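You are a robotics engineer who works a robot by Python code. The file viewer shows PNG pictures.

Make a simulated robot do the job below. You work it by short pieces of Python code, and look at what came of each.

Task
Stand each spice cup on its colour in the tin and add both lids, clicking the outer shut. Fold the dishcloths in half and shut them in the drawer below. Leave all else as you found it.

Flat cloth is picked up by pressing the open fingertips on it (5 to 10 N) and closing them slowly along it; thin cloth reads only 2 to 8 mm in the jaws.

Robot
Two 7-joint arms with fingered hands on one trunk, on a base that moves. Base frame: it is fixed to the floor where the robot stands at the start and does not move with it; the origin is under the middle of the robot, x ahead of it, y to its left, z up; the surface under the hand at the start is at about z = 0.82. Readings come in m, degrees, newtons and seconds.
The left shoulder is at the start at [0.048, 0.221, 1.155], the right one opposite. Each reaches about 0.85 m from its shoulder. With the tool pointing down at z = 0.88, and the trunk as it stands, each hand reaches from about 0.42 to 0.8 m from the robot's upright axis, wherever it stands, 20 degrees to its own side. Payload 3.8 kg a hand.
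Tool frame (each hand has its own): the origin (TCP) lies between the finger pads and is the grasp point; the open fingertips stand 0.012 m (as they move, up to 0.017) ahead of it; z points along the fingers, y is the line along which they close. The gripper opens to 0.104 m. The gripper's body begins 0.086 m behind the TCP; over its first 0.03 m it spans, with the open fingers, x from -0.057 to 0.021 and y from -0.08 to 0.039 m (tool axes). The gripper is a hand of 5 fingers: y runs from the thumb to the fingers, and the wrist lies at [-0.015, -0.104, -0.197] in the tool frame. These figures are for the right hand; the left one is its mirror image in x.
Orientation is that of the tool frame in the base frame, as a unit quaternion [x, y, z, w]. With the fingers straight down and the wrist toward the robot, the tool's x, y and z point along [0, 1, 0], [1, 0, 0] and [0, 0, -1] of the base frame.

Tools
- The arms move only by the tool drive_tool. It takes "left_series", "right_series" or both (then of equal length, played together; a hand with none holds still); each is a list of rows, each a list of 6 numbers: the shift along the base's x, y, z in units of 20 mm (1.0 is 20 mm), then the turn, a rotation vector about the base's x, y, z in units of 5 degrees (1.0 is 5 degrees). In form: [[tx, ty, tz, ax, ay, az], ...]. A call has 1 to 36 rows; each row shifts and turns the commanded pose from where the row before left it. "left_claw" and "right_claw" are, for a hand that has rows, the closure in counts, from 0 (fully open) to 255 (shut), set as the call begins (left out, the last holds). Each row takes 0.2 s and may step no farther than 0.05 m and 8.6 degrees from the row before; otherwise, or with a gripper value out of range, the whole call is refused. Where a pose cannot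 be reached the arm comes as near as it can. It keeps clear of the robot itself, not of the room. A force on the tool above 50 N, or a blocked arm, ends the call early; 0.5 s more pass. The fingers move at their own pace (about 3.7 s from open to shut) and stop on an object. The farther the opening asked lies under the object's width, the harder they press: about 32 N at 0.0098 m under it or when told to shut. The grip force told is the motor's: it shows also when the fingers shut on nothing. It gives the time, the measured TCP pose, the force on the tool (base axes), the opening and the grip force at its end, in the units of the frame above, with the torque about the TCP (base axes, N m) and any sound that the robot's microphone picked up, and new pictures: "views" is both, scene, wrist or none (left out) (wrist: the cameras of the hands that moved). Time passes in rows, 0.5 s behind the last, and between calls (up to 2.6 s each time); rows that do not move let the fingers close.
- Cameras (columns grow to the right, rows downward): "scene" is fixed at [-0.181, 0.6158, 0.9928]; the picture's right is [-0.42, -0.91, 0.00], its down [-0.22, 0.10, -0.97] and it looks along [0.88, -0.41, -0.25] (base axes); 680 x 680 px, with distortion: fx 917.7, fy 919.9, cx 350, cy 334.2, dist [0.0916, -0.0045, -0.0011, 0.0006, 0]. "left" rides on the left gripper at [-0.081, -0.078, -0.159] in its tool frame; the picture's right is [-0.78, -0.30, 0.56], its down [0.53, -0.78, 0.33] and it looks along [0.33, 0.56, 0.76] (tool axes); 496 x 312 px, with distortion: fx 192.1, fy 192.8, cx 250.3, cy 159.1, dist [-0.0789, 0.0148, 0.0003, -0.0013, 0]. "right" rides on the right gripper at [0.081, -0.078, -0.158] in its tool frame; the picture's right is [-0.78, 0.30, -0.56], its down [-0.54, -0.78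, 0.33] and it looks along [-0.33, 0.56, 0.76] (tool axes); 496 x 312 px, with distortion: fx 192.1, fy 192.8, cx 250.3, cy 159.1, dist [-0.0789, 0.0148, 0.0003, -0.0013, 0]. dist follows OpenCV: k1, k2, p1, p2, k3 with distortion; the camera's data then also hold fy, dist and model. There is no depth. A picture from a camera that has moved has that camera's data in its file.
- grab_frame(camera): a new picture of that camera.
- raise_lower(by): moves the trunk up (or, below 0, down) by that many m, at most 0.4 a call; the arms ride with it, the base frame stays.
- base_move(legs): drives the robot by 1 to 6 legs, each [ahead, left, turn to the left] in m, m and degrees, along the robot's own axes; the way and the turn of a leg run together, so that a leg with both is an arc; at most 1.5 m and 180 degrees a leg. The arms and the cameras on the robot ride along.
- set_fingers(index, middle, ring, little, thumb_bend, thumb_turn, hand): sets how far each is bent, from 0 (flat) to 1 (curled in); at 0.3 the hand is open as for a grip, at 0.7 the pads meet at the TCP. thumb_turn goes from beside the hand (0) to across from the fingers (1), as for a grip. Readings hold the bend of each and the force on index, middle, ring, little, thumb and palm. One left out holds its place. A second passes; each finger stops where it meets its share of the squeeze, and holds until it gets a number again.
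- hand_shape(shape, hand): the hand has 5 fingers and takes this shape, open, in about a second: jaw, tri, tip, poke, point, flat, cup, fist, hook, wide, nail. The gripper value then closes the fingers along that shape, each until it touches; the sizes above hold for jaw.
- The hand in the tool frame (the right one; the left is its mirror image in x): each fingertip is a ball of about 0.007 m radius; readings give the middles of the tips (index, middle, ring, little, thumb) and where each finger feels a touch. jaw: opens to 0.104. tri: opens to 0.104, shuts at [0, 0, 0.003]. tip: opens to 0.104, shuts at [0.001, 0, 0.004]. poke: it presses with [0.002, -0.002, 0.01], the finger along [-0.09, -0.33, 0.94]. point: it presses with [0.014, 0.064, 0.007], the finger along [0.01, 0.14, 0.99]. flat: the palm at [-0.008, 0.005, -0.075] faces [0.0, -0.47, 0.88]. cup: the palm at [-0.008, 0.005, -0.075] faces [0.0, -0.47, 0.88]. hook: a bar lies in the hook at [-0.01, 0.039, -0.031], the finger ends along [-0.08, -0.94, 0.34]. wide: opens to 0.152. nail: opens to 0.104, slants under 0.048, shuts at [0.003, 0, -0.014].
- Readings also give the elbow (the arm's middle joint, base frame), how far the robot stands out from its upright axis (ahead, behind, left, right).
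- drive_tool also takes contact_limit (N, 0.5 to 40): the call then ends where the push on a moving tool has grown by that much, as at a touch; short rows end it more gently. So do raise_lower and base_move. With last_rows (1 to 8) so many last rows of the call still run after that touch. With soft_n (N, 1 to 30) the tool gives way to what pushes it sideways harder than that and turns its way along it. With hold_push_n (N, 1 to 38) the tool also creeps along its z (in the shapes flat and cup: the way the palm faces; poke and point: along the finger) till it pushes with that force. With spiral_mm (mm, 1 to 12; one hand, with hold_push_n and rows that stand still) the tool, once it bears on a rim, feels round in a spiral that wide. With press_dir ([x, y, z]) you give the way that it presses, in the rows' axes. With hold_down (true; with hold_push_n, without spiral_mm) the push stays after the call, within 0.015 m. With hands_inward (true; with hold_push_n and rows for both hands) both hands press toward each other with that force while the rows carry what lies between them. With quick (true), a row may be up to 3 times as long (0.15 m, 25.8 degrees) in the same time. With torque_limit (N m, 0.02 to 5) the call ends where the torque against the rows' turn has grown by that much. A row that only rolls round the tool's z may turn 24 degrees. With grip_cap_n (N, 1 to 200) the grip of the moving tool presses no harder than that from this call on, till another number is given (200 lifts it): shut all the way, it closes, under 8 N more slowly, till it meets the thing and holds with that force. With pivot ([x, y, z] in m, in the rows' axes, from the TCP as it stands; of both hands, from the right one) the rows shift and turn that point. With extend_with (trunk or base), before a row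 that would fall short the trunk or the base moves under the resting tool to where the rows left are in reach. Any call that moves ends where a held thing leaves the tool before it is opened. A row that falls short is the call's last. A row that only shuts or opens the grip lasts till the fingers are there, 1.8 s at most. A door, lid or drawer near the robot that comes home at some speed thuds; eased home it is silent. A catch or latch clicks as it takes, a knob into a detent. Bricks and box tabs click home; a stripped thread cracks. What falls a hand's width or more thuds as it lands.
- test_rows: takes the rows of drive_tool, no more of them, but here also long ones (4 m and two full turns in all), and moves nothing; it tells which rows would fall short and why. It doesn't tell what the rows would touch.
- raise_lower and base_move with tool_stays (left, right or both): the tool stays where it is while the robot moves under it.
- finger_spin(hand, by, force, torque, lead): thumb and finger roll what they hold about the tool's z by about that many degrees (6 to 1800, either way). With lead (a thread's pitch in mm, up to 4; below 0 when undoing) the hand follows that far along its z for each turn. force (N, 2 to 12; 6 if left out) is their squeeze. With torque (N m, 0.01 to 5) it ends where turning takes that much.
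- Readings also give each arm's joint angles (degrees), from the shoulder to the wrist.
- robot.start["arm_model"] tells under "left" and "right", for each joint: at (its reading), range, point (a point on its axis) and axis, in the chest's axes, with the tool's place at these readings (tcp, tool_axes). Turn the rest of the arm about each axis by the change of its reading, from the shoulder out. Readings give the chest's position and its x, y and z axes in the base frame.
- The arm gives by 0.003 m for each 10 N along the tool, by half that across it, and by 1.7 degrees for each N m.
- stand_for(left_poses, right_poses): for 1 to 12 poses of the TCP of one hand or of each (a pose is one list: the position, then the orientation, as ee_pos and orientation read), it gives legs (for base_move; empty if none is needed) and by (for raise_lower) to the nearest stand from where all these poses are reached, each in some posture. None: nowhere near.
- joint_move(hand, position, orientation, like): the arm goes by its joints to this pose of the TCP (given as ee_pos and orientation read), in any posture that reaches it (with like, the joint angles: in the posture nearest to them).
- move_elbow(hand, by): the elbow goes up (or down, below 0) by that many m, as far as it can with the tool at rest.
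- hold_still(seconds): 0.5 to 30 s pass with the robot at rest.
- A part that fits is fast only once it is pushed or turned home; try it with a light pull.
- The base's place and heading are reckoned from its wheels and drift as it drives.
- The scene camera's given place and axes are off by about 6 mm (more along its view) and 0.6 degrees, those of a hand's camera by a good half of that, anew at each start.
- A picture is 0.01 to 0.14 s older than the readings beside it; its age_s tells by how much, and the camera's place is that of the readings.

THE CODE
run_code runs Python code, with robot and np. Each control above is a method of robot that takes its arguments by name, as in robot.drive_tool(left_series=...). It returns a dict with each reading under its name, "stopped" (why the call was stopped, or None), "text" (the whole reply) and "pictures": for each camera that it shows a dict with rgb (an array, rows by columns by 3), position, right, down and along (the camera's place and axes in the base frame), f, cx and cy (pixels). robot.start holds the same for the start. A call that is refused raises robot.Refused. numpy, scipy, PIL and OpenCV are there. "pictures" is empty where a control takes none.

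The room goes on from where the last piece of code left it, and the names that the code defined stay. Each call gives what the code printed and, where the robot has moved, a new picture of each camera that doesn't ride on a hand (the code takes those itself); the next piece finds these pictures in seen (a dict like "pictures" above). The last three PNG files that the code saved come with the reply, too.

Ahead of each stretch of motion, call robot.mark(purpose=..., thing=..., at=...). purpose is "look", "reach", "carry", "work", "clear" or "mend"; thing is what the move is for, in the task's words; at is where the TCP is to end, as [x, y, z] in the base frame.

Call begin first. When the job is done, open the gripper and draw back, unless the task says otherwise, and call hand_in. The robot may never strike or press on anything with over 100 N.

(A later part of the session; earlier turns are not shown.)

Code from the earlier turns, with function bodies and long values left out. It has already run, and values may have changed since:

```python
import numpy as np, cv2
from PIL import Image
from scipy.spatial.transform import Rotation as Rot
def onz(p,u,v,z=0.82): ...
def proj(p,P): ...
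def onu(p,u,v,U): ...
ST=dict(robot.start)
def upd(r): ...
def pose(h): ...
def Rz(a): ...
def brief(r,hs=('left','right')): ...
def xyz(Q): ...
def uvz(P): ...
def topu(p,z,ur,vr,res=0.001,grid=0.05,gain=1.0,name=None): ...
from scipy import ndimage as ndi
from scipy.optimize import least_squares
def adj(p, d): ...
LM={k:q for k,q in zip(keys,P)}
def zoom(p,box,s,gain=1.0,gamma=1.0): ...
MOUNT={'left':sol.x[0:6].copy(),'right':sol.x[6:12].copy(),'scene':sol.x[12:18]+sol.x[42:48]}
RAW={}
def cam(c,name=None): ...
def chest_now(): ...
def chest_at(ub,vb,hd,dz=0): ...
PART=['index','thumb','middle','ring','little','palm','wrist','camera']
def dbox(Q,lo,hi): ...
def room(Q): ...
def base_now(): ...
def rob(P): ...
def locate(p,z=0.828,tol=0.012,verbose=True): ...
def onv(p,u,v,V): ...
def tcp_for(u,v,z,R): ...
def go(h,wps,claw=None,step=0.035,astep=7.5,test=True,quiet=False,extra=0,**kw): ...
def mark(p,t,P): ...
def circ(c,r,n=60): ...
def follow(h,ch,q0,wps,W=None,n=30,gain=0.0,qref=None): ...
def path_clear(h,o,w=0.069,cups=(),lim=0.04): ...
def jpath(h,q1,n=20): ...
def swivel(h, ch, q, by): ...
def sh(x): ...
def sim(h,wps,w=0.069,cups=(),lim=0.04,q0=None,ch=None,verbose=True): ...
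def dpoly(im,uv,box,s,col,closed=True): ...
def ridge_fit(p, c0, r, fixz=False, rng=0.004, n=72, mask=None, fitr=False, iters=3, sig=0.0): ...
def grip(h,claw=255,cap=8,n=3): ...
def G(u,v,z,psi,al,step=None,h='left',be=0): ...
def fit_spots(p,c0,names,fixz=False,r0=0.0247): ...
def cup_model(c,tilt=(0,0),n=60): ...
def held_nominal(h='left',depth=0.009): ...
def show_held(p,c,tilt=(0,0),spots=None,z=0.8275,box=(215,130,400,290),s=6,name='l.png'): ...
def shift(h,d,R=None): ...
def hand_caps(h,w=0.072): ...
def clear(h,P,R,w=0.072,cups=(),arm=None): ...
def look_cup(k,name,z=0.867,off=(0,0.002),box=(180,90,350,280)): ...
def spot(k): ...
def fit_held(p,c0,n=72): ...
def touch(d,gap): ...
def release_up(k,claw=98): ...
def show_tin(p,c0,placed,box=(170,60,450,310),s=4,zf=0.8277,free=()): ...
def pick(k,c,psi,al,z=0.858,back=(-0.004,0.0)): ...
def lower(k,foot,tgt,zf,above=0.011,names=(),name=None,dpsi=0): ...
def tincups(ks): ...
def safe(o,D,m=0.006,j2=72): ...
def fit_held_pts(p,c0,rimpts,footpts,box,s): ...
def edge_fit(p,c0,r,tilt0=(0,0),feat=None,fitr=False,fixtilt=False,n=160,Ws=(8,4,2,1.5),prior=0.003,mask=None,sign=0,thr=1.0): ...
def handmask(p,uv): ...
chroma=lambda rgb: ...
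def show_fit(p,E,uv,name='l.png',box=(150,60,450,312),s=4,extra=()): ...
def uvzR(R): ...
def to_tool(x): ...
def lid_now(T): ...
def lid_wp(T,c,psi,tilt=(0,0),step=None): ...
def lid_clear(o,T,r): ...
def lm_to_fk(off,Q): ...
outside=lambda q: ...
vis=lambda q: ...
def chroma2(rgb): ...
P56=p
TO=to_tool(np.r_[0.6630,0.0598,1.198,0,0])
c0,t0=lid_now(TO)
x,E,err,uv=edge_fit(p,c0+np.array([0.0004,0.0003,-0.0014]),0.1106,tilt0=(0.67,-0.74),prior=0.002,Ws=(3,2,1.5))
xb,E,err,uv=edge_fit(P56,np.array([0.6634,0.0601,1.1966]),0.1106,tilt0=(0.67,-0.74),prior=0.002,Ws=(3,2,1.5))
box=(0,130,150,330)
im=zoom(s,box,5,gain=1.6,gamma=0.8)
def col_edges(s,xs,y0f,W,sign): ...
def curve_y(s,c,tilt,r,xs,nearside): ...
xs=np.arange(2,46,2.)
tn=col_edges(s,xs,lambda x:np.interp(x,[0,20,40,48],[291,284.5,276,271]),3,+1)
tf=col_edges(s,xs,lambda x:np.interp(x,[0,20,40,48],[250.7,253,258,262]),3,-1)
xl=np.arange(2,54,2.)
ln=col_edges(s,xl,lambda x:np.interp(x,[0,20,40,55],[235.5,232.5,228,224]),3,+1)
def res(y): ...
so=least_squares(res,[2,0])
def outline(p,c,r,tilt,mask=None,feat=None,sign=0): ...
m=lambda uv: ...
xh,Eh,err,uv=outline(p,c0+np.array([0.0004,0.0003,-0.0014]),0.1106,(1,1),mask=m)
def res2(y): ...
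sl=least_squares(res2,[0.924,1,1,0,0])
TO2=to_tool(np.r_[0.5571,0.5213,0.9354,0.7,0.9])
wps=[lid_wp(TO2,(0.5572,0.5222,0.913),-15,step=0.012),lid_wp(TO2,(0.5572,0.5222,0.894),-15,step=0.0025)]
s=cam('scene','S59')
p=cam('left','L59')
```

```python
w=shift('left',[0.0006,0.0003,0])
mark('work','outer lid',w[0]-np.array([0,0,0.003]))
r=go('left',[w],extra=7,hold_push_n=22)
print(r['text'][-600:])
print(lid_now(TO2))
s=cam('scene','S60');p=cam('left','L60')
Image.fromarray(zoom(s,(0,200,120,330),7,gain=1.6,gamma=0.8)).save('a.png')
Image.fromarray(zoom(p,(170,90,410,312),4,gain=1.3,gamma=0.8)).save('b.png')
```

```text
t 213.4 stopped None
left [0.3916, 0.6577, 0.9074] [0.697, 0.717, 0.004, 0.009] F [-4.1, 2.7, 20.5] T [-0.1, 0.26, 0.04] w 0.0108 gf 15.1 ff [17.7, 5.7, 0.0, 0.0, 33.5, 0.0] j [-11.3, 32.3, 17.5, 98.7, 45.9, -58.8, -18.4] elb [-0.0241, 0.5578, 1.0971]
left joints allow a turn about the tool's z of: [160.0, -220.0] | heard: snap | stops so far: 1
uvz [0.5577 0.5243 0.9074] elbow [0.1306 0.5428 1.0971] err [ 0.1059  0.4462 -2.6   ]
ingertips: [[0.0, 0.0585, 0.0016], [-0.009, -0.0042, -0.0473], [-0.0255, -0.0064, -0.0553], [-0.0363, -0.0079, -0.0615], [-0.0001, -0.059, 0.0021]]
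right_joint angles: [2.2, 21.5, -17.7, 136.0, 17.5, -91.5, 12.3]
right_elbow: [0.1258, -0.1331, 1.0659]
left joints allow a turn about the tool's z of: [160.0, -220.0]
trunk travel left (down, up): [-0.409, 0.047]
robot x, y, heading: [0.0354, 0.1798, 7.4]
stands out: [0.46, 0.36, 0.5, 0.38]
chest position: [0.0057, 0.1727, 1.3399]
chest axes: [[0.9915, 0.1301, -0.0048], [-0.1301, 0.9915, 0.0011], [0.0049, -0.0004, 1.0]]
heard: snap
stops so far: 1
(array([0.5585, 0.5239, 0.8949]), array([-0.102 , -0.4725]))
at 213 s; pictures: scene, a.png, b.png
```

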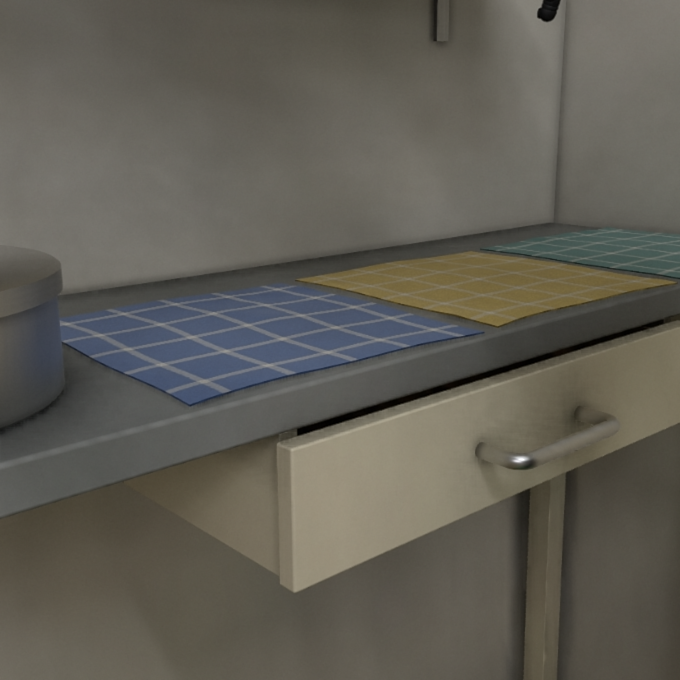

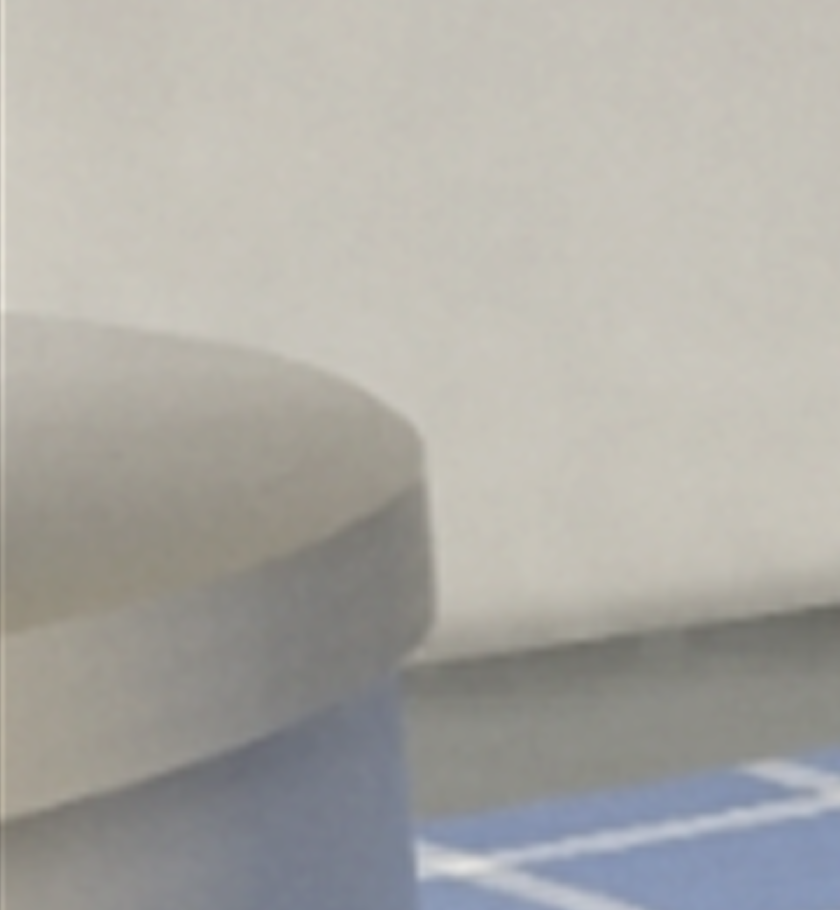

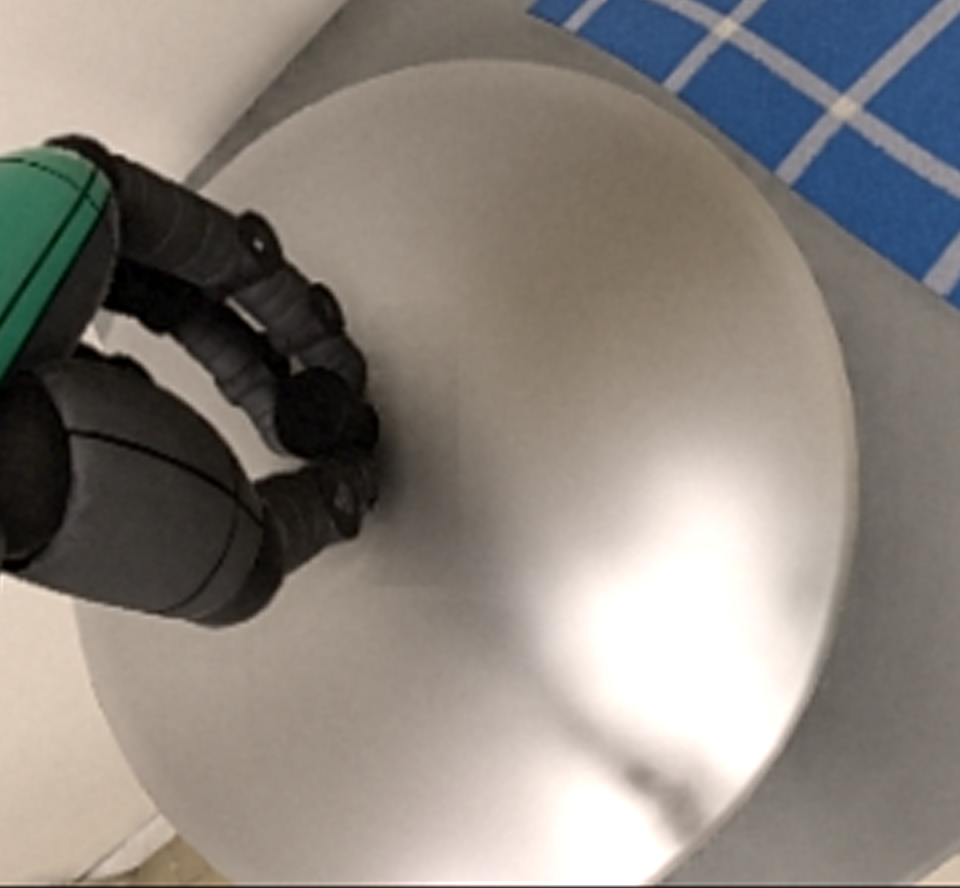

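```python
mark('work','outer lid',pose('left')[0]+np.array([0,0,0.002]))
rows=[[0,0,0.1,0,0,0]]*2+[[0,0,0.05,0,0,0]]*5
r=upd(robot.drive_tool(left_series=rows,contact_limit=25));brief(r,('left',));print(uvz(r['left_ee_pos']))
s2=cam('scene','S61')
Image.fromarray(np.hstack([zoom(s,(0,220,90,440),4,gain=1.6,gamma=0.8),zoom(s2,(0,220,90,440),4,gain=1.6,gamma=0.8)])).save('a.png')
```

```text
t 215.1 stopped None
left [0.3915, 0.6577, 0.9074] [0.697, 0.717, 0.003, 0.009] F [0.0, 3.0, 4.6] T [-0.03, 0.03, 0.06] w 0.0107 gf 14.9 ff [17.4, 6.1, 0.0, 0.0, 20.3, 0.1] j [-11.8, 32.3, 17.8, 99.3, 45.9, -59.0, -18.1] elb [-0.026, 0.5579, 1.0969]
left joints allow a turn about the tool's z of: [160.0, -220.0] | stops so far: 1
[0.5576 0.5243 0.9074]
at 215 s; pictures: scene, a.png
```

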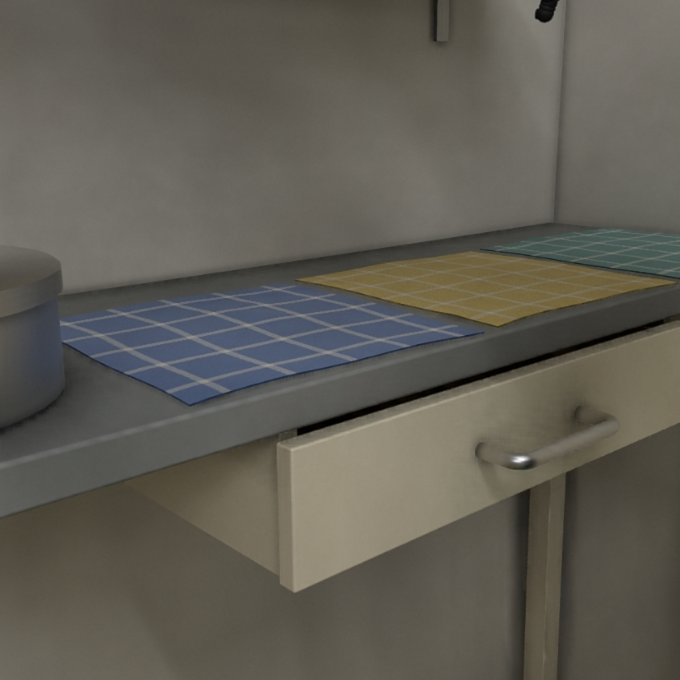

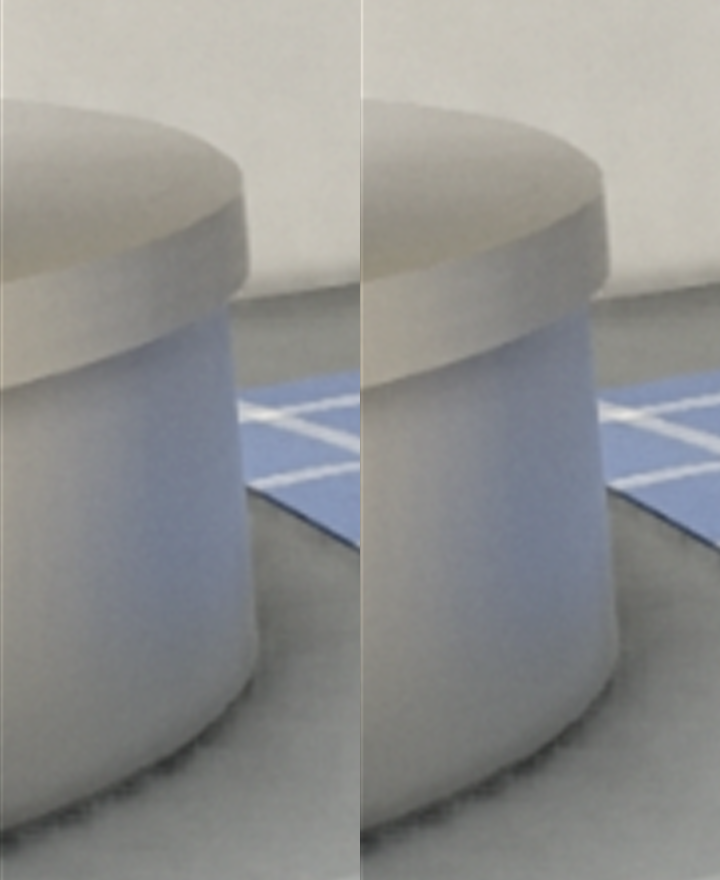

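```python
rows=[[0.005,-0.015,0.05,0,0,0]]*5
r=upd(robot.drive_tool(left_series=rows,contact_limit=8.5));brief(r,('left',));print(uvz(r['left_ee_pos']))
s2=cam('scene','S61')
Image.fromarray(np.hstack([zoom(s,(0,220,90,440),4,gain=1.6,gamma=0.8),zoom(s2,(0,220,90,440),4,gain=1.6,gamma=0.8)])).save('a.png')
```

```text
t 216.6 stopped None
left [0.3911, 0.6561, 0.9077] [0.697, 0.717, 0.001, 0.008] F [0.6, 2.8, -4.9] T [0.01, -0.09, 0.07] w 0.0106 gf 15.3 ff [15.0, 6.6, 0.0, 0.0, 14.6, 0.0] j [-12.0, 32.3, 17.7, 99.8, 45.7, -59.3, -17.7] elb [-0.026, 0.5579, 1.0969]
left joints allow a turn about the tool's z of: [160.0, -220.0] | stops so far: 1
[0.5568 0.5229 0.9077]
at 217 s; pictures: scene, a.png
```

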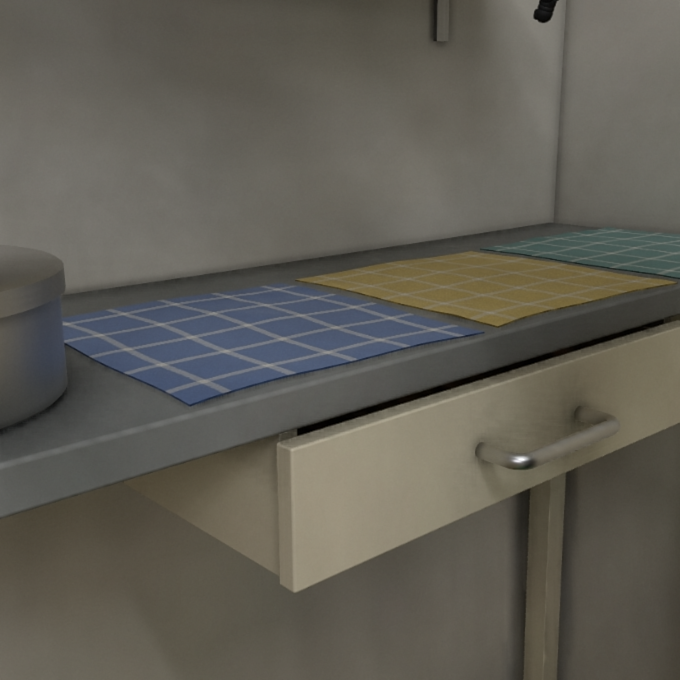

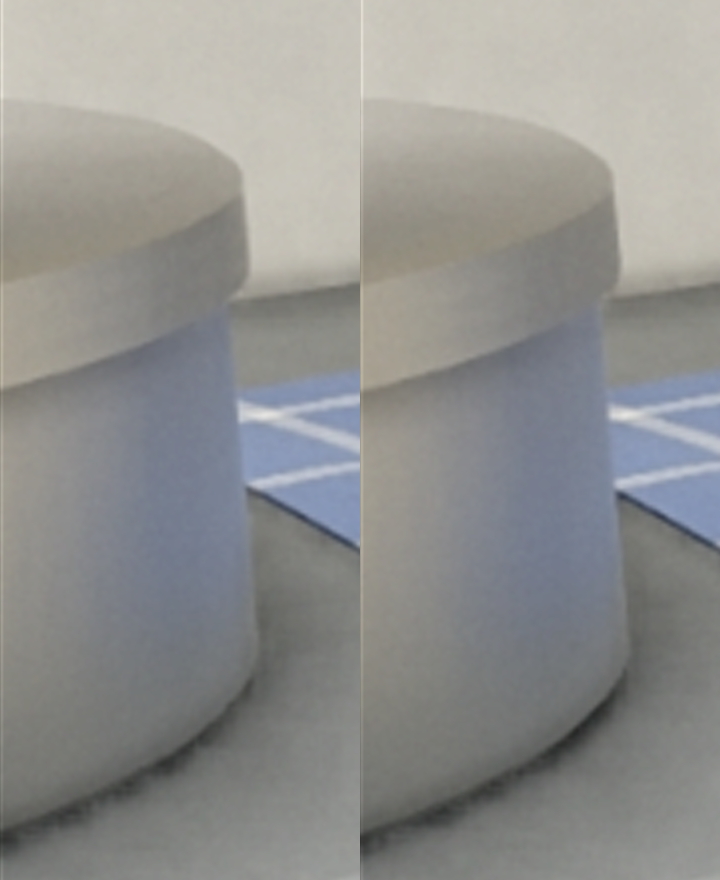

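```python
s=cam('scene','S62')
Image.fromarray(zoom(s,(50,260,500,420),3,gain=1.5,gamma=0.8)).save('a.png')
Image.fromarray(zoom(s,(440,380,660,500),5,gain=1.3,gamma=0.8)).save('b.png')
Image.fromarray(zoom(s,(100,400,340,610),4,gain=1.6,gamma=0.8)).save('c.png')
```

```text
at 217 s; pictures: a.png, b.png, c.png
```

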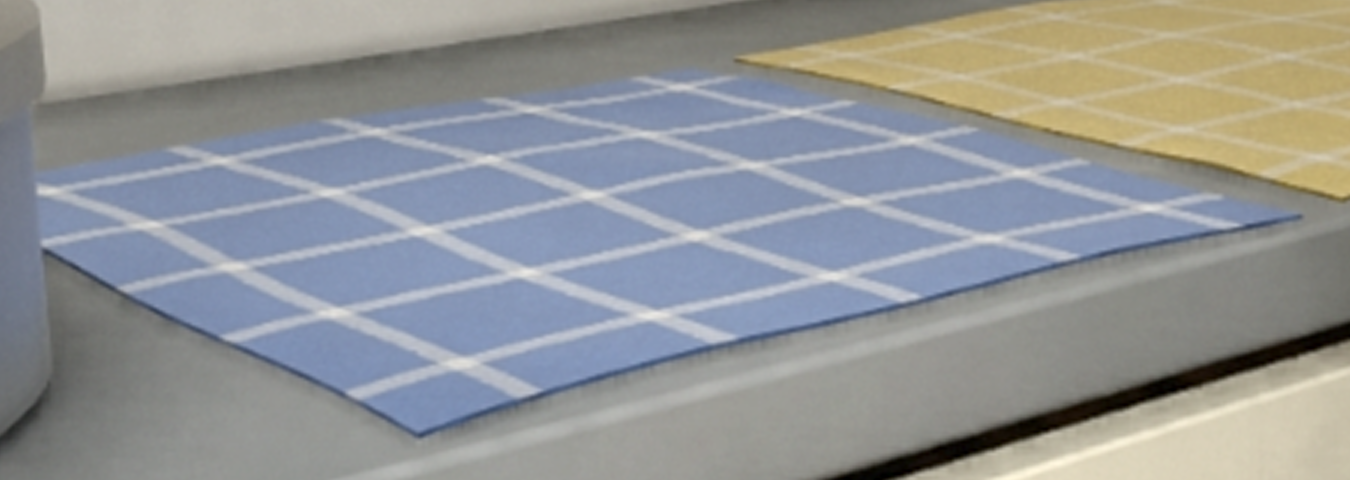

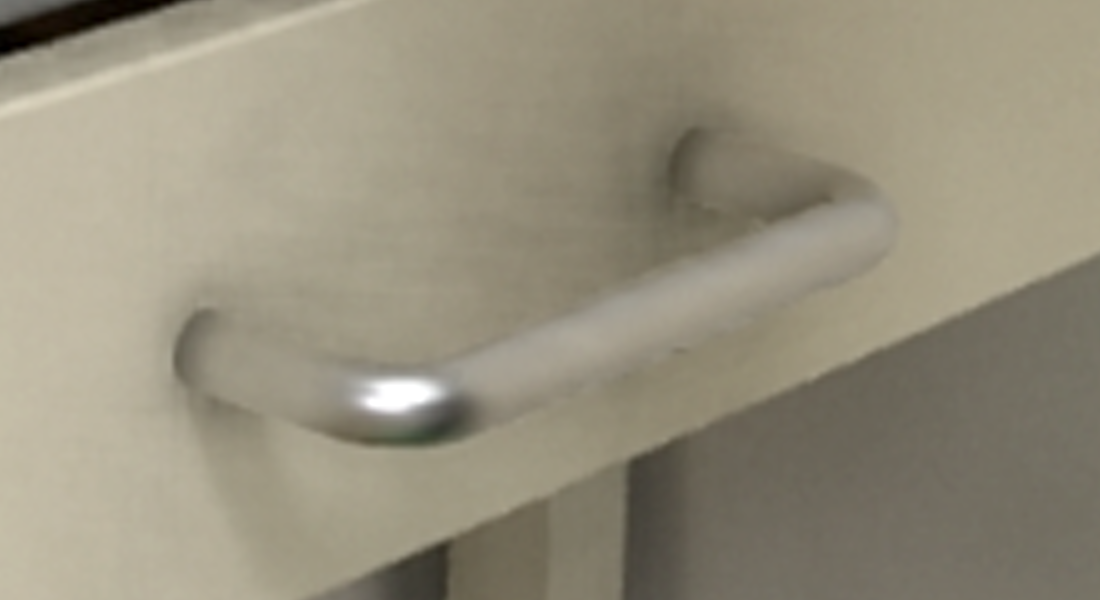

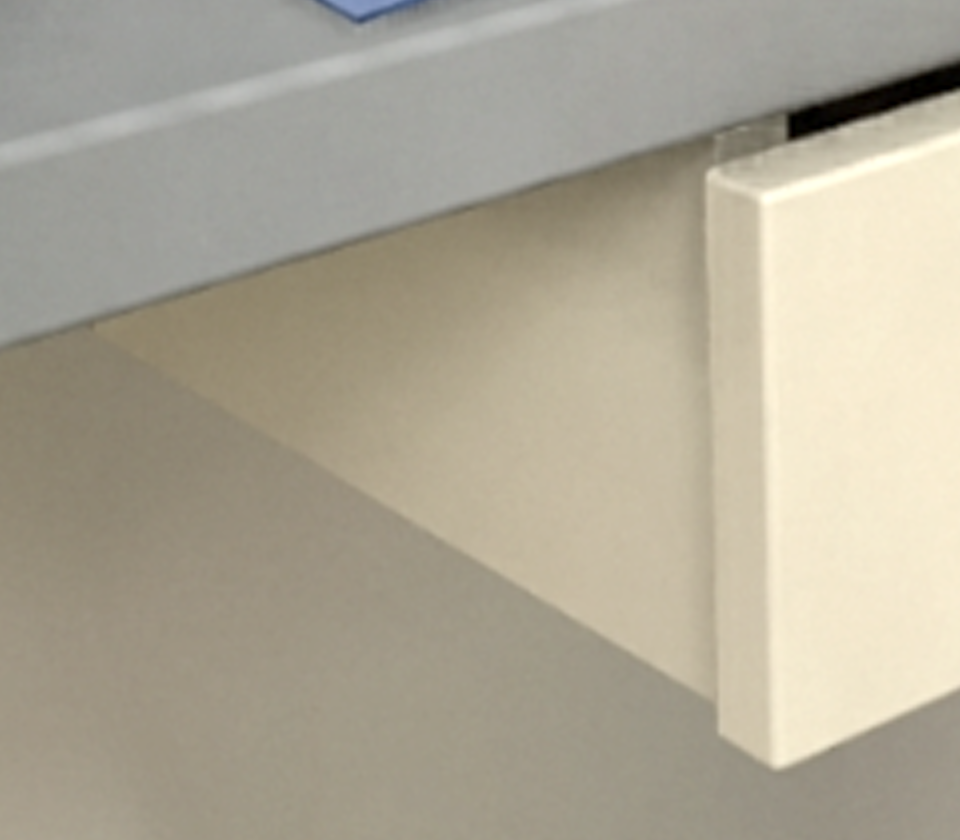

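```python
f=lambda x,y:(440+x/5,380+y/5)
for uu in (0.398,):
    print('feet',uvz(onu(s,*f(205,353),uu)),uvz(onu(s,*f(700,165),uu)))
    g=lambda x,y:(100+x/4,400+y/4)
    print('front TL',uvz(onu(s,*g(765,200),uu)),'BL',uvz(onu(s,*g(778,768),uu)))
zb=uvz(onu(s,*f(205,353),0.398))[2]
print('bar',uvz(onz(s,*f(520,385),zb)),uvz(onz(s,*f(830,243),zb)),'bends',uvz(onz(s,*f(400,405),zb)))
vv=uvz(onu(s,*g(765,200),0.398))[1]
print('back of front',uvz(onv(s,*g(710,178),vv)),uvz(onv(s,*g(720,735),vv)))
print('case bottom',uvz(onv(s,*g(715,703),vv-0.003)),uvz(onv(s,*g(95,326),vv-0.003)))
print('counter lower edge',uvz(onu(s,*g(400,222),0.416)))
print({k:np.round(v,4) for k,v in LM.items()})
p54=adj(RAW['L54'][1],MOUNT['left']);p58=adj(RAW['L58'][1],MOUNT['left'])
topu(s,0.828,(0.39,0.72),(-0.43,0.43),res=0.0007,grid=0.05,gain=1.5,name='a.png')
topu(p58,0.8256,(0.39,0.72),(0.10,0.43),res=0.0005,grid=0.05,gain=1.5,name='b.png')
```

```text
feet [0.398  0.1745 0.7511] [0.398  0.0568 0.7519]
front TL [0.398  0.3433 0.7959] BL [0.398  0.3434 0.7053]
bar [0.361  0.1514 0.7511] [0.3653 0.0706 0.7511] bends [0.3674 0.1695 0.7511]
back of front [0.4113 0.3433 0.7955] [0.4126 0.3433 0.7047]
case bottom [0.4178 0.3403 0.7068] [0.6174 0.3403 0.7066]
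counter lower edge [0.416  0.3936 0.8008]
{('b', 0, 0): array([0.4595, 0.3627, 0.828 ]), ('b', 0, 1): array([0.4609, 0.313 , 0.828 ]), ('b', 0, 2): array([0.4597, 0.2639, 0.8279]), ('b', 0, 3): array([0.4603, 0.2145, 0.8278]), ('b', 0, 4): array([0.4544, 0.1655, 0.8281]), ('b', 1, 0): array([0.5098, 0.3621, 0.828 ]), ('b', 1, 1): array([0.5099, 0.3128, 0.8278]), ('b', 1, 2): array([0.5105, 0.2633, 0.8278]), ('b', 1, 3): array([0.5103, 0.2132, 0.8278]), ('b', 1, 4): array([0.504 , 0.1628, 0.828 ]), ('b', 2, 0): array([0.5595, 0.36  , 0.828 ]), ('b', 2, 1): array([0.5591, 0.3094, 0.828 ]), ('b', 2, 2): array([0.5619, 0.2579, 0.8278]), ('b', 2, 3): array([0.56  , 0.2075, 0.8279]), ('b', 2, 4): array([0.5533, 0.1569, 0.8282]), ('b', 3, 0): array([0.6085, 0.3559, 0.8283]), ('b', 3, 1): array([0.6095, 0.306 , 0.8279]), ('b', 3, 2): array([0.6131, 0.2559, 0.8281]), ('b', 3, 3): array([0.6096, 0.2068, 0.8286]), ('b', 3, 4): array([0.6033, 0.1572, 0.8285]), ('b', 4, 1): array([0.6593, 0.3094, 0.8286]), ('b', 4, 2): array([0.6632, 0.26  , 0.8285]), ('b', 4, 3): array([0.6584, 0.2108, 0.8287]), ('b', 4, 4): array([0.654 , 0.1612, 0.829 ]), ('y', 0, 0): array([0.4621, 0.0929, 0.8282]), ('y', 0, 1): array([0.4638, 0.0434, 0.8277]), ('y', 0, 2): array([ 0.4627, -0.0057,  0.828 ]), ('y', 0, 3): array([ 0.4634, -0.0548,  0.8278]), ('y', 0, 4): array([ 0.4572, -0.1041,  0.8278]), ('y', 1, 0): array([0.5123, 0.0924, 0.828 ]), ('y', 1, 1): array([0.5127, 0.0432, 0.8279]), ('y', 1, 2): array([ 0.5133, -0.0061,  0.8278]), ('y', 1, 3): array([ 0.513 , -0.0562,  0.8277]), ('y', 1, 4): array([ 0.5062, -0.1067,  0.8281]), ('y', 2, 0): array([0.5619, 0.0901, 0.828 ]), ('y', 2, 1): array([0.5618, 0.0396, 0.828 ]), ('y', 2, 2): array([ 0.5644, -0.0111,  0.8281]), ('y', 2, 3): array([ 0.5628, -0.0617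,  0.828 ]), ('y', 2, 4): array([ 0.5559, -0.1124,  0.8281]), ('y', 3, 0): array([0.6112, 0.0862, 0.8281]), ('y', 3, 1): array([0.6117, 0.0362, 0.8281]), ('y', 3, 2): array([ 0.6154, -0.0132,  0.8278]), ('y', 3, 3): array([ 0.6115, -0.0629,  0.8279]), ('y', 3, 4): array([ 0.6062, -0.1117,  0.8281]), ('y', 4, 0): array([0.6602, 0.089 , 0.8285]), ('y', 4, 1): array([0.6621, 0.0399, 0.8286]), ('y', 4, 2): array([ 0.6658, -0.0092,  0.8284]), ('y', 4, 3): array([ 0.6605, -0.0583,  0.8286]), ('y', 4, 4): array([ 0.6566, -0.1084,  0.8285]), ('t', 0, 0): array([ 0.4646, -0.1769,  0.8275]), ('t', 0, 1): array([ 0.465 , -0.2347,  0.8182]), ('t', 0, 2): array([ 0.4653, -0.2754,  0.8273]), ('t', 0, 3): array([ 0.4654, -0.3238,  0.8277]), ('t', 0, 4): array([ 0.4606, -0.3739,  0.8269]), ('t', 1, 0): array([ 0.5146, -0.1767,  0.8281]), ('t', 1, 1): array([ 0.516 , -0.2264,  0.8277]), ('t', 1, 2): array([ 0.5168, -0.272 ,  0.8289]), ('t', 1, 3): array([ 0.5154, -0.3254,  0.8268]), ('t', 1, 4): array([ 0.5092, -0.3759,  0.8269]), ('t', 2, 0): array([ 0.5648, -0.1791,  0.8279]), ('t', 2, 1): array([ 0.5648, -0.2297,  0.8277]), ('t', 3, 0): array([ 0.6137, -0.1828,  0.8283]), ('t', 3, 1): array([ 0.6137, -0.2327,  0.8283]), ('t', 4, 1): array([ 0.6641, -0.2287,  0.8297]), ('t', 4, 2): array([ 0.6679, -0.2773,  0.8289])}
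at 217 s; pictures: a.png, b.png
```

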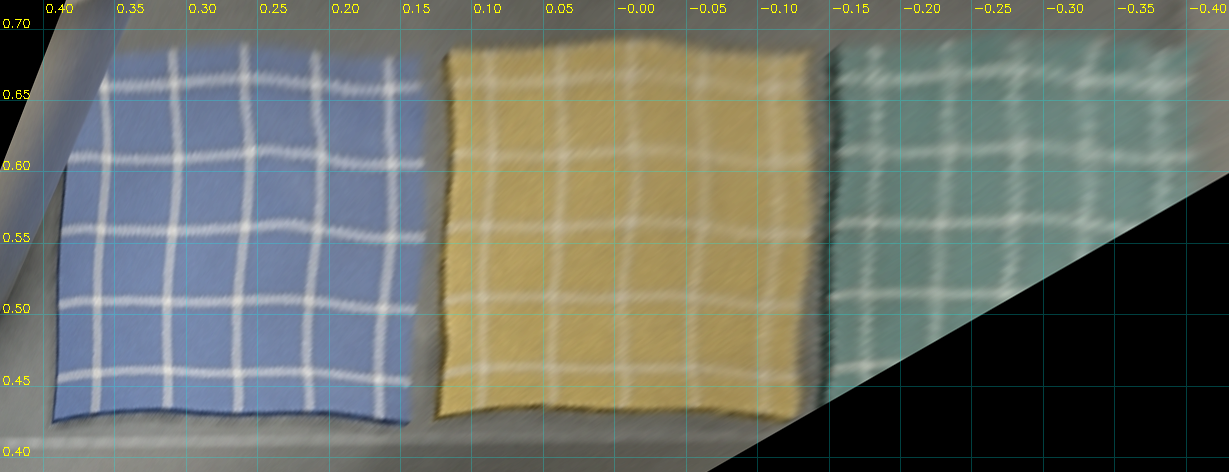

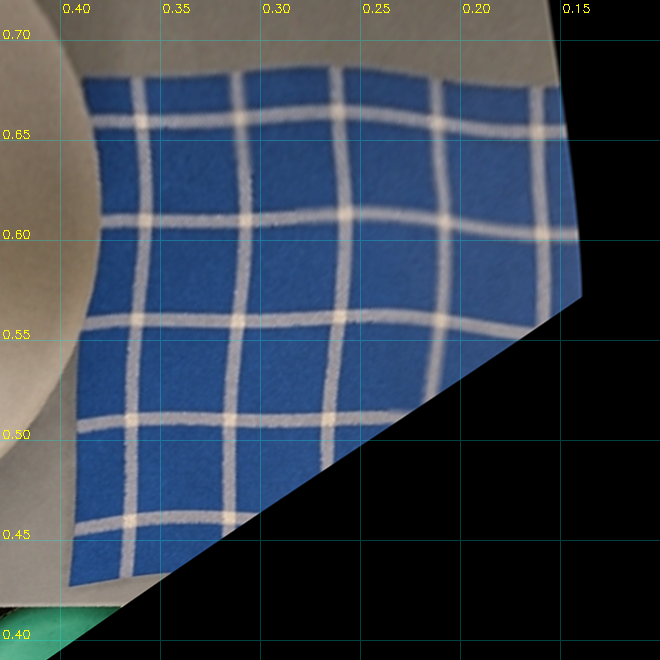

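```python
room0=room if 'room0' not in globals() else room0
DR=0.0;DV=(-0.095,0.321);DFL=0.72
def room(Q):
    D=room0(Q)
    D['counter']=dbox(Q,(0.414,-0.41,0.80),(0.8,0.625,0.827))
    D['case']=np.minimum(dbox(Q,(0.414,-0.117,0.705),(0.75,-0.10,0.80)),dbox(Q,(0.414,0.326,0.705),(0.75,0.343,0.80)))
    rho=np.hypot(Q[:,0]-0.5568,Q[:,1]-0.522);D['tin']=np.hypot(np.maximum(rho-0.110,0),np.maximum(Q[:,2]-0.897,0))
    D['tinknob']=np.hypot(np.maximum(rho-0.012,0),np.maximum(Q[:,2]-0.917,0))
    D['dfront']=dbox(Q,(0.398-DR,-0.118,0.705),(0.413-DR,0.343,0.796))
    D['dside']=np.minimum(dbox(Q,(0.41-DR,DV[0]-0.012,0.71),(0.7-DR,DV[0],0.79)),dbox(Q,(0.41-DR,DV[1],0.71),(0.7-DR,DV[1]+0.012,0.79)))
    D['dfloor']=dbox(Q,(0.41-DR,DV[0],0.71),(0.7-DR,DV[1],DFL))
    return D
def caps_world(h,P,R,w,arm=None):
    C,rr,I=hand_caps(h,w);Q=uvz(np.array(P)+R.apply(C));nm=[PART[i] for i in I]
    if arm is not None:
        e,wr=arm;Q=np.vstack([Q,[e+(wr-e)*s for s in np.linspace(0,1,10)]]);rr=np.r_[rr,.075,.06,np.linspace(.052,.046,8)];nm+=['elbow']+['forearm']*9
    return Q,rr,nm
def pair(a,b):
    d=np.linalg.norm(a[0][:,None]-b[0][None],axis=2)-a[1][:,None]-b[1][None];i,j=np.unravel_index(d.argmin(),d.shape);return round(float(d.min()),3),a[2][i],b[2][j]
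def torso(h,o,st,w=0.02):
    best=(9,)
    for q,e,wr,P,R in o:
        Q,rr,nm=caps_world(h,P,R,w,(e,wr));d=np.hypot(Q[:,0]-st[0],Q[:,1]-st[1])-rr;i=d.argmin()
        if d[i]<best[0]:best=(round(float(d[i]),3),nm[i],Q[i].round(2))
    return best
# right arm: from its present joints, after the trunk is lowered
def lowered(h,q,st,dzt=-0.18):
    ch1=chest_at(*st);c,C=ch1
    b=base_now();P,R=pose(h);rel=Rz(-b[2]).apply(uvz(P)-[b[0],b[1],0]);Pn=xyz(Rz(st[2]).apply(rel)+[st[0],st[1],dzt]);Rn=Rz(st[2]-b[2])*R
    o=follow(h,ch1,q,[(Pn,Rn)],n=10);return o[-1]
for st in [(-0.15,0.28,0),(-0.15,0.28,-10),(-0.17,0.22,0),(-0.15,0.33,-5)]:
    x=lowered('right',ST['right_joint angles'],st);print(st,'start',sh(x),uvz(x[3]))
    for be,psi in((20,0),(10,0)):
        wps=[G(0.35,0.118,0.80,psi,0,h='right',be=be),G(0.364,0.118,0.745,psi,0,h='right',be=be),G(0.24,0.118,0.745,psi,0,h='right',be=be),G(0.10,0.118,0.745,psi,0,h='right',be=be)]
        o,D=sim('right',wps,w=0.02,q0=x[0],ch=chest_at(*st),lim=0.02);print('  torso axis dist',torso('right',o,st))
```

```text
(-0.15, 0.28, 0) start [  4.  22. -17. 143.  16. -93.  13.] elb [-0.09 -0.04  0.88] [0.2258 0.1586 0.869 ]
  wp 0 [ -0.  15. -15. 122.  -9. -57.  25.] elb [-0.12 -0.01  0.87] err 0.0001
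  wp 1 [  0.  14. -16. 112. -11. -47.  27.] elb [-0.11 -0.    0.87] err 0.0001
  wp 2 [-26.  15. -14. 131. -21. -42.  31.] elb [-0.24 -0.01  0.9 ] err 0.0000
  wp 3 [-61.   7. -11. 142. -42. -20.  39.] elb [-0.36  0.03  1.02] err 0.0000
   {'dfront': (0.0097, 'index', 19)}
  torso axis dist (0.113, 'camera', array([-0.04,  0.2 ,  0.88]))
  wp 0 [  8.  16. -16. 120.  -1. -71.  23.] elb [-0.08 -0.01  0.87] err 0.0001
  wp 1 [  7.  15. -17. 110.  -3. -61.  24.] elb [-0.08 -0.01  0.87] err 0.0001
  wp 2 [-18.  19. -16. 131. -11. -59.  29.] elb [-0.2  -0.03  0.89] err 0.0000
  wp 3 [-53.  20. -14. 144. -30. -42.  38.] elb [-0.33 -0.03  0.99] err 0.0143
   {'dfront': (0.0056, 'index', 19)}
  torso axis dist (0.132, 'camera', array([-0.01,  0.2 ,  0.89]))
(-0.15, 0.28, -10) start [  4.  22. -17. 143.  16. -93.  13.] elb [-0.15 -0.05  0.88] [0.199  0.0952 0.869 ]
  wp 0 [  9.  12. -25. 115.  -8. -56.  22.] elb [-0.12  0.    0.87] err 0.0001
  wp 1 [  9.  10. -25. 104. -10. -47.  24.] elb [-0.12  0.01  0.87] err 0.0001
  wp 2 [-15.  17. -24. 125. -18. -45.  27.] elb [-0.24 -0.    0.88] err 0.0001
  wp 3 [-49.  19. -18. 140. -35. -29.  35.] elb [-0.37  0.01  0.98] err 0.0000
   {'dfront': (0.0097, 'index', 19)}
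  torso axis dist (0.113, 'camera', array([-0.04,  0.2 ,  0.88]))
  wp 0 [ 16.  11. -25. 112.  -1. -70.  20.] elb [-0.08  0.    0.87] err 0.0001
  wp 1 [ 16.  10. -26. 102.  -2. -60.  21.] elb [-0.08  0.01  0.87] err 0.0001
  wp 2 [ -7.  18. -26. 125.  -9. -60.  25.] elb [-0.2  -0.02  0.88] err 0.0001
  wp 3 [-39.  27. -23. 143. -24. -49.  34.] elb [-0.34 -0.03  0.95] err 0.0000
   {'dfront': (0.0055, 'index', 19)}
  torso axis dist (0.134, 'camera', array([-0.01,  0.2 ,  0.9 ]))
(-0.17, 0.22, 0) start [  4.  22. -17. 143.  16. -93.  13.] elb [-0.11 -0.1   0.88] [0.2058 0.0986 0.869 ]
  wp 0 [  7.  10. -24. 116. -17. -60.  30.] elb [-0.1  -0.04  0.86] err 0.0001
  wp 1 [  7.  10. -24. 105. -20. -51.  34.] elb [-0.1  -0.04  0.86] err 0.0001
  wp 2 [-16.  14. -26. 125. -31. -50.  39.] elb [-0.22 -0.06  0.88] err 0.0001
  wp 3 [-47.  16. -28. 138. -57. -38.  54.] elb [-0.34 -0.07  0.97] err 0.0000
   {'dfront': (0.0097, 'index', 19)}
  torso axis dist (0.107, 'forearm', array([-0.1 ,  0.08,  0.91]))
  wp 0 [ 14.  10. -24. 113.  -8. -73.  27.] elb [-0.06 -0.04  0.87] err 0.0001
  wp 1 [ 14.  10. -24. 103. -10. -63.  29.] elb [-0.07 -0.04  0.87] err 0.0001
  wp 2 [ -8.  16. -27. 125. -19. -64.  35.] elb [-0.18 -0.07  0.87] err 0.0001
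  wp 3 [-36.  23. -31. 141. -39. -57.  46.] elb [-0.3  -0.1   0.94] err 0.0000
   {'dfront': (0.0056, 'index', 19)}
  torso axis dist (0.127, 'forearm', array([-0.07,  0.08,  0.93]))
(-0.15, 0.33, -5) start [  4.  22. -17. 143.  16. -93.  13.] elb [-0.12  0.    0.88] [0.2137 0.1763 0.869 ]
  wp 0 [  3.  17. -13. 119.   1. -54.  18.] elb [-0.13  0.03  0.87] err 0.0001
  wp 1 [  3.  15. -14. 109.  -1. -45.  18.] elb [-0.12  0.04  0.87] err 0.0001
  wp 2 [-23.  18.  -9. 129.  -7. -40.  21.] elb [-0.25  0.03  0.9 ] err 0.0001
  wp 3 [-58.  14.  -3. 142. -17. -20.  24.] elb [-0.37  0.06  1.01] err 0.0000
   {'dfront': (0.0097, 'index', 19)}
  torso axis dist (0.146, 'camera', array([-0.04,  0.2 ,  0.88]))
  wp 0 [ 10.  17. -14. 116.   6. -68.  16.] elb [-0.09  0.02  0.88] err 0.0001
  wp 1 [ 10.  16. -15. 107.   4. -59.  16.] elb [-0.09  0.03  0.87] err 0.0001
  wp 2 [-15.  21. -11. 129.  -0. -56.  20.] elb [-0.21  0.02  0.89] err 0.0001
  wp 3 [-51.  22.  -5. 144. -11. -39.  24.] elb [-0.35  0.02  0.99] err 0.0100
   {'dfront': (0.0056, 'index', 19)}
  torso axis dist (0.164, 'camera', array([-0.01,  0.2 ,  0.89]))
at 217 s; pictures: none, as the robot has not moved
```

```python
import itertools
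def cfg_eval(u,vL,vR,pL,pR,aL,aR,w=0.05,z=0.835):
    L=G(u,vL,z,pL,aL);Rr=G(u,vR,z,pR,aR,h='right')
    a=caps_world('left',*L,w);b=caps_world('right',*Rr,w);out={'pair':pair(a,b)}
    for h,c in(('L',a),('R',b)):
        D=room(c[0])
        for k in('tin','side'):
            d=D[k]-c[1]
            if d.min()<0.05:out[h+k]=(round(float(d.min()),3),c[2][d.argmin()])
    return out
for name,u,vLs,vRs in(('blue',0.557,(0.355,0.345,0.335,0.325),(0.152,0.162)),('yellow',0.56,(0.095,0.09),(-0.112,-0.117)),('teal',0.563,(-0.172,-0.182),(-0.365,-0.355,-0.345,-0.335))):
    res=[]
    for vL,vR,pL,pR,aL,aR in itertools.product(vLs,vRs,(-25,-15,-8,0,10),(-15,-8,0,8,15,25),(0,6),(0,6)):
        e=cfg_eval(u,vL,vR,pL,pR,aL,aR)
        if e['pair'][0]>0.028 and all(v[0]>0.012 for v in e.values()):
            res.append(((pL/15)**2+(pR/15)**2+(aL/5)**2+(aR/5)**2+((0.21-(vL-vR))/0.03)**2,vL,vR,pL,pR,aL,aR,e))
    res.sort(key=lambda x:x[0]);print(name)
    for x in res[:6]:print('  ',round(x[0],2),x[1:])
```

```text
blue
   2.83 (0.355, 0.152, -25, 0, 0, 0, {'pair': (0.033, 'camera', 'camera'), 'Ltin': (0.015, 'little')})
   3.12 (0.355, 0.152, -25, -8, 0, 0, {'pair': (0.029, 'camera', 'camera'), 'Ltin': (0.015, 'little')})
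   3.12 (0.355, 0.152, -25, 8, 0, 0, {'pair': (0.042, 'camera', 'camera'), 'Ltin': (0.015, 'little')})
   3.38 (0.355, 0.162, -25, 8, 0, 0, {'pair': (0.032, 'camera', 'camera'), 'Ltin': (0.015, 'little')})
   3.38 (0.345, 0.152, -25, 8, 0, 0, {'pair': (0.032, 'camera', 'camera'), 'Ltin': (0.025, 'little')})
   3.38 (0.345, 0.152, -8, 25, 0, 0, {'pair': (0.032, 'camera', 'camera'), 'Ltin': (0.019, 'little')})
yellow
   1.29 (0.095, -0.117, -15, 8, 0, 0, {'pair': (0.031, 'camera', 'camera')})
   1.29 (0.095, -0.117, -8, 15, 0, 0, {'pair': (0.031, 'camera', 'camera')})
   2.0 (0.095, -0.117, -15, 15, 0, 0, {'pair': (0.043, 'camera', 'camera')})
   2.01 (0.095, -0.112, -15, 15, 0, 0, {'pair': (0.038, 'camera', 'camera')})
   2.01 (0.09, -0.117, -15, 15, 0, 0, {'pair': (0.038, 'camera', 'camera')})
   2.07 (0.09, -0.112, -15, 15, 0, 0, {'pair': (0.033, 'camera', 'camera')})
teal
at 217 s; pictures: none, as the robot has not moved
```

```python
def two(u,vc,z,cfg,be=0,step=None):
    dL,dR,pL,pR=cfg[:4];aL,aR=cfg[4:6] if len(cfg)>4 else (0,0)
    return G(u,vc+dL,z,pL,aL,step=step,h='left',be=be),G(u,vc+dR,z,pR,aR,step=step,h='right',be=be)
CB=(0.345-0.26,0.152-0.26,-18,16)
def clothpath(u0,vc,cfg,vd=0.113):
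    return [two(u0,vc,0.87,cfg),two(u0,vc,0.835,cfg),two(u0-0.03,vc,0.93,cfg),two(0.45,(vc+vd)/2,0.95,cfg),two(0.375,vd,0.93,cfg),two(0.375,vd,0.83,cfg),two(0.265,vd,0.738,cfg,be=12),two(0.27,vd,0.86,cfg,be=5)]
def simtwo(W,qL,qR,st,w=0.03,verbose=True,lim=0.02):
    ch=chest_at(*st) if st is not None else chest_now();st=st or base_now();out={}
    for i,(h,q) in enumerate((('left',qL),('right',qR))):
        o,D=sim(h,[x[i] for x in W],w=w,q0=q,ch=ch,lim=lim,verbose=verbose);out[h]=o
        err=max(np.linalg.norm(o[10*k+9][3]-W[k][i][0]) for k in range(len(W)))
        print(' ',h,'err %.4f'%err,'j2max %.0f j2min %.0f j4 %.0f..%.0f j6min %.0f'%(max(x[0][1] for x in o),min(x[0][1] for x in o),min(x[0][3] for x in o),max(x[0][3] for x in o),min(x[0][5] for x in o)),D,'torso',torso(h,o,st))
    pr=min(pair(caps_world('left',a[3],a[4],w,(a[1],a[2])),caps_world('right',b[3],b[4],w,(b[1],b[2]))) for a,b in zip(out['left'],out['right']));print('  pair',pr)
    return out
for st in [(-0.15,0.30,-5),(-0.17,0.30,-8),(-0.16,0.33,-10),(-0.19,0.25,0)]:
    DR=0.0;print(st)
    x=lowered('right',ST['right_joint angles'],st)
    wps=[G(0.35,0.118,0.80,0,0,h='right',be=15),G(0.364,0.118,0.745,0,0,h='right',be=15),G(0.124,0.118,0.745,0,0,h='right',be=15),G(0.124,0.10,0.82,0,0,h='right',be=15)]
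    o,D=sim('right',wps,w=0.02,q0=x[0],ch=chest_at(*st),lim=0.02,verbose=False);print('  pull',sh(o[29]),torso('right',o,st))
    DR=0.24
    ol=follow('left',chest_now(),ST['left_joint angles'],[G(0.5568,0.523,0.95,-15,0),G(0.47,0.38,1.06,-18,0)],n=10)
    b=base_now();P,R=ol[-1][3:];rel=Rz(-b[2]).apply(uvz(P)-[b[0],b[1],0]);Pn=xyz(Rz(st[2]).apply(rel)+[st[0],st[1],-0.18]);Rn=Rz(st[2]-b[2])*R
    xl=follow('left',chest_at(*st),ol[-1][0],[(Pn,Rn)],n=10)[-1];print('  left start',sh(xl),uvz(xl[3]))
    out=simtwo(clothpath(0.557,0.26,CB),xl[0],o[-1][0],st,verbose=False)
DR=0.0
```

```text
(-0.15, 0.3, -5)
  pull [-46.  20. -12. 142. -23. -37.  31.] elb [-0.34  0.    0.97] (0.154, 'camera', array([-0.  ,  0.2 ,  0.89]))
  left start [-16.  32.  20. 144.  38. -86.   9.] elb [-0.14  0.69  0.92] [0.2241 0.5559 0.8635]
  left err 0.0001 j2max 36 j2min -1 j4 57..139 j6min -97 {'counter': (0.001, 'thumb', 19), 'tin': (0.0115, 'ring', 6), 'dfront': (0.018, 'thumb', 69), 'dfloor': (0.0065, 'thumb', 69)} torso (0.19, 'forearm', array([0.07, 0.39, 0.9 ]))
  right err 0.0001 j2max 31 j2min 1 j4 44..143 j6min -93 {'counter': (-0.0065, 'index', 6), 'dfront': (-0.0072, 'middle', 1), 'dfloor': (0.0065, 'thumb', 69)} torso (0.195, 'camera', array([0.02, 0.17, 0.89]))
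  pair (0.031, 'camera', 'camera')
(-0.17, 0.3, -8)
  pull [-37.  22. -16. 139. -19. -42.  29.] elb [-0.34 -0.    0.94] (0.171, 'camera', array([-0.  ,  0.2 ,  0.89]))
  left start [-16.  32.  20. 144.  38. -86.   9.] elb [-0.14  0.69  0.92] [0.217  0.5359 0.8635]
  left err 0.0001 j2max 36 j2min 2 j4 53..139 j6min -96 {'counter': (0.001, 'thumb', 19), 'tin': (0.0145, 'ring', 6), 'dfront': (0.018, 'thumb', 69), 'dfloor': (0.0065, 'thumb', 69)} torso (0.204, 'forearm', array([0.05, 0.42, 0.89]))
  right err 0.0070 j2max 33 j2min -11 j4 2..141 j6min -90 {'counter': (-0.0002, 'thumb', 19), 'dfront': (-0.009, 'thumb', 1), 'dfloor': (0.0065, 'thumb', 69)} torso (0.222, 'camera', array([0.04, 0.18, 0.92]))
  pair (0.023, 'camera', 'camera')
(-0.16, 0.33, -10)
  pull [-39.  23. -10. 140. -10. -39.  23.] elb [-0.35  0.03  0.95] (0.18, 'camera', array([-0.  ,  0.2 ,  0.89]))
  left start [-16.  32.  20. 144.  38. -86.   9.] elb [-0.12  0.71  0.92] [0.235  0.5523 0.8635]
  left err 0.0001 j2max 36 j2min -0 j4 58..139 j6min -97 {'counter': (0.001, 'thumb', 19), 'tin': (0.0113, 'ring', 6), 'dfront': (0.018, 'thumb', 69), 'dfloor': (0.0065, 'thumb', 69)} torso (0.196, 'forearm', array([0.07, 0.43, 0.89]))
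  right err 0.0581 j2max 147 j2min -23 j4 2..144 j6min -115 {'door': (-0.0925, 'wrist', 22), 'counter': (0.0013, 'index', 6), 'dfront': (-0.009, 'thumb', 1), 'dfloor': (0.0079, 'thumb', 69)} torso (0.116, 'elbow', array([-0.05,  0.18,  1.42]))
  pair (0.027, 'camera', 'camera')
(-0.19, 0.25, 0)
  pull [-36.  18. -21. 138. -32. -47.  39.] elb [-0.32 -0.05  0.93] (0.157, 'forearm', array([-0.09,  0.07,  0.92]))
  left start [-16.  32.  20. 144.  38. -86.   9.] elb [-0.22  0.64  0.92] [0.1604 0.5375 0.8635]
  left err 0.2519 j2max 147 j2min -23 j4 2..144 j6min -115 {'counter': (0.001, 'thumb', 19), 'tin': (0.0189, 'ring', 7), 'dfront': (0.0166, 'thumb', 69), 'dfloor': (0.0147, 'thumb', 69)} torso (0.157, 'elbow', array([0.02, 0.34, 1.36]))
  right err 0.0002 j2max 22 j2min -5 j4 18..141 j6min -95 {'counter': (0.001, 'thumb', 19), 'dfront': (-0.009, 'thumb', 1), 'dfloor': (0.0065, 'thumb', 69)} torso (0.195, 'forearm', array([-0.08,  0.03,  0.94]))
  pair (-0.047, 'little', 'forearm')
at 217 s; pictures: none, as the robot has not moved
```

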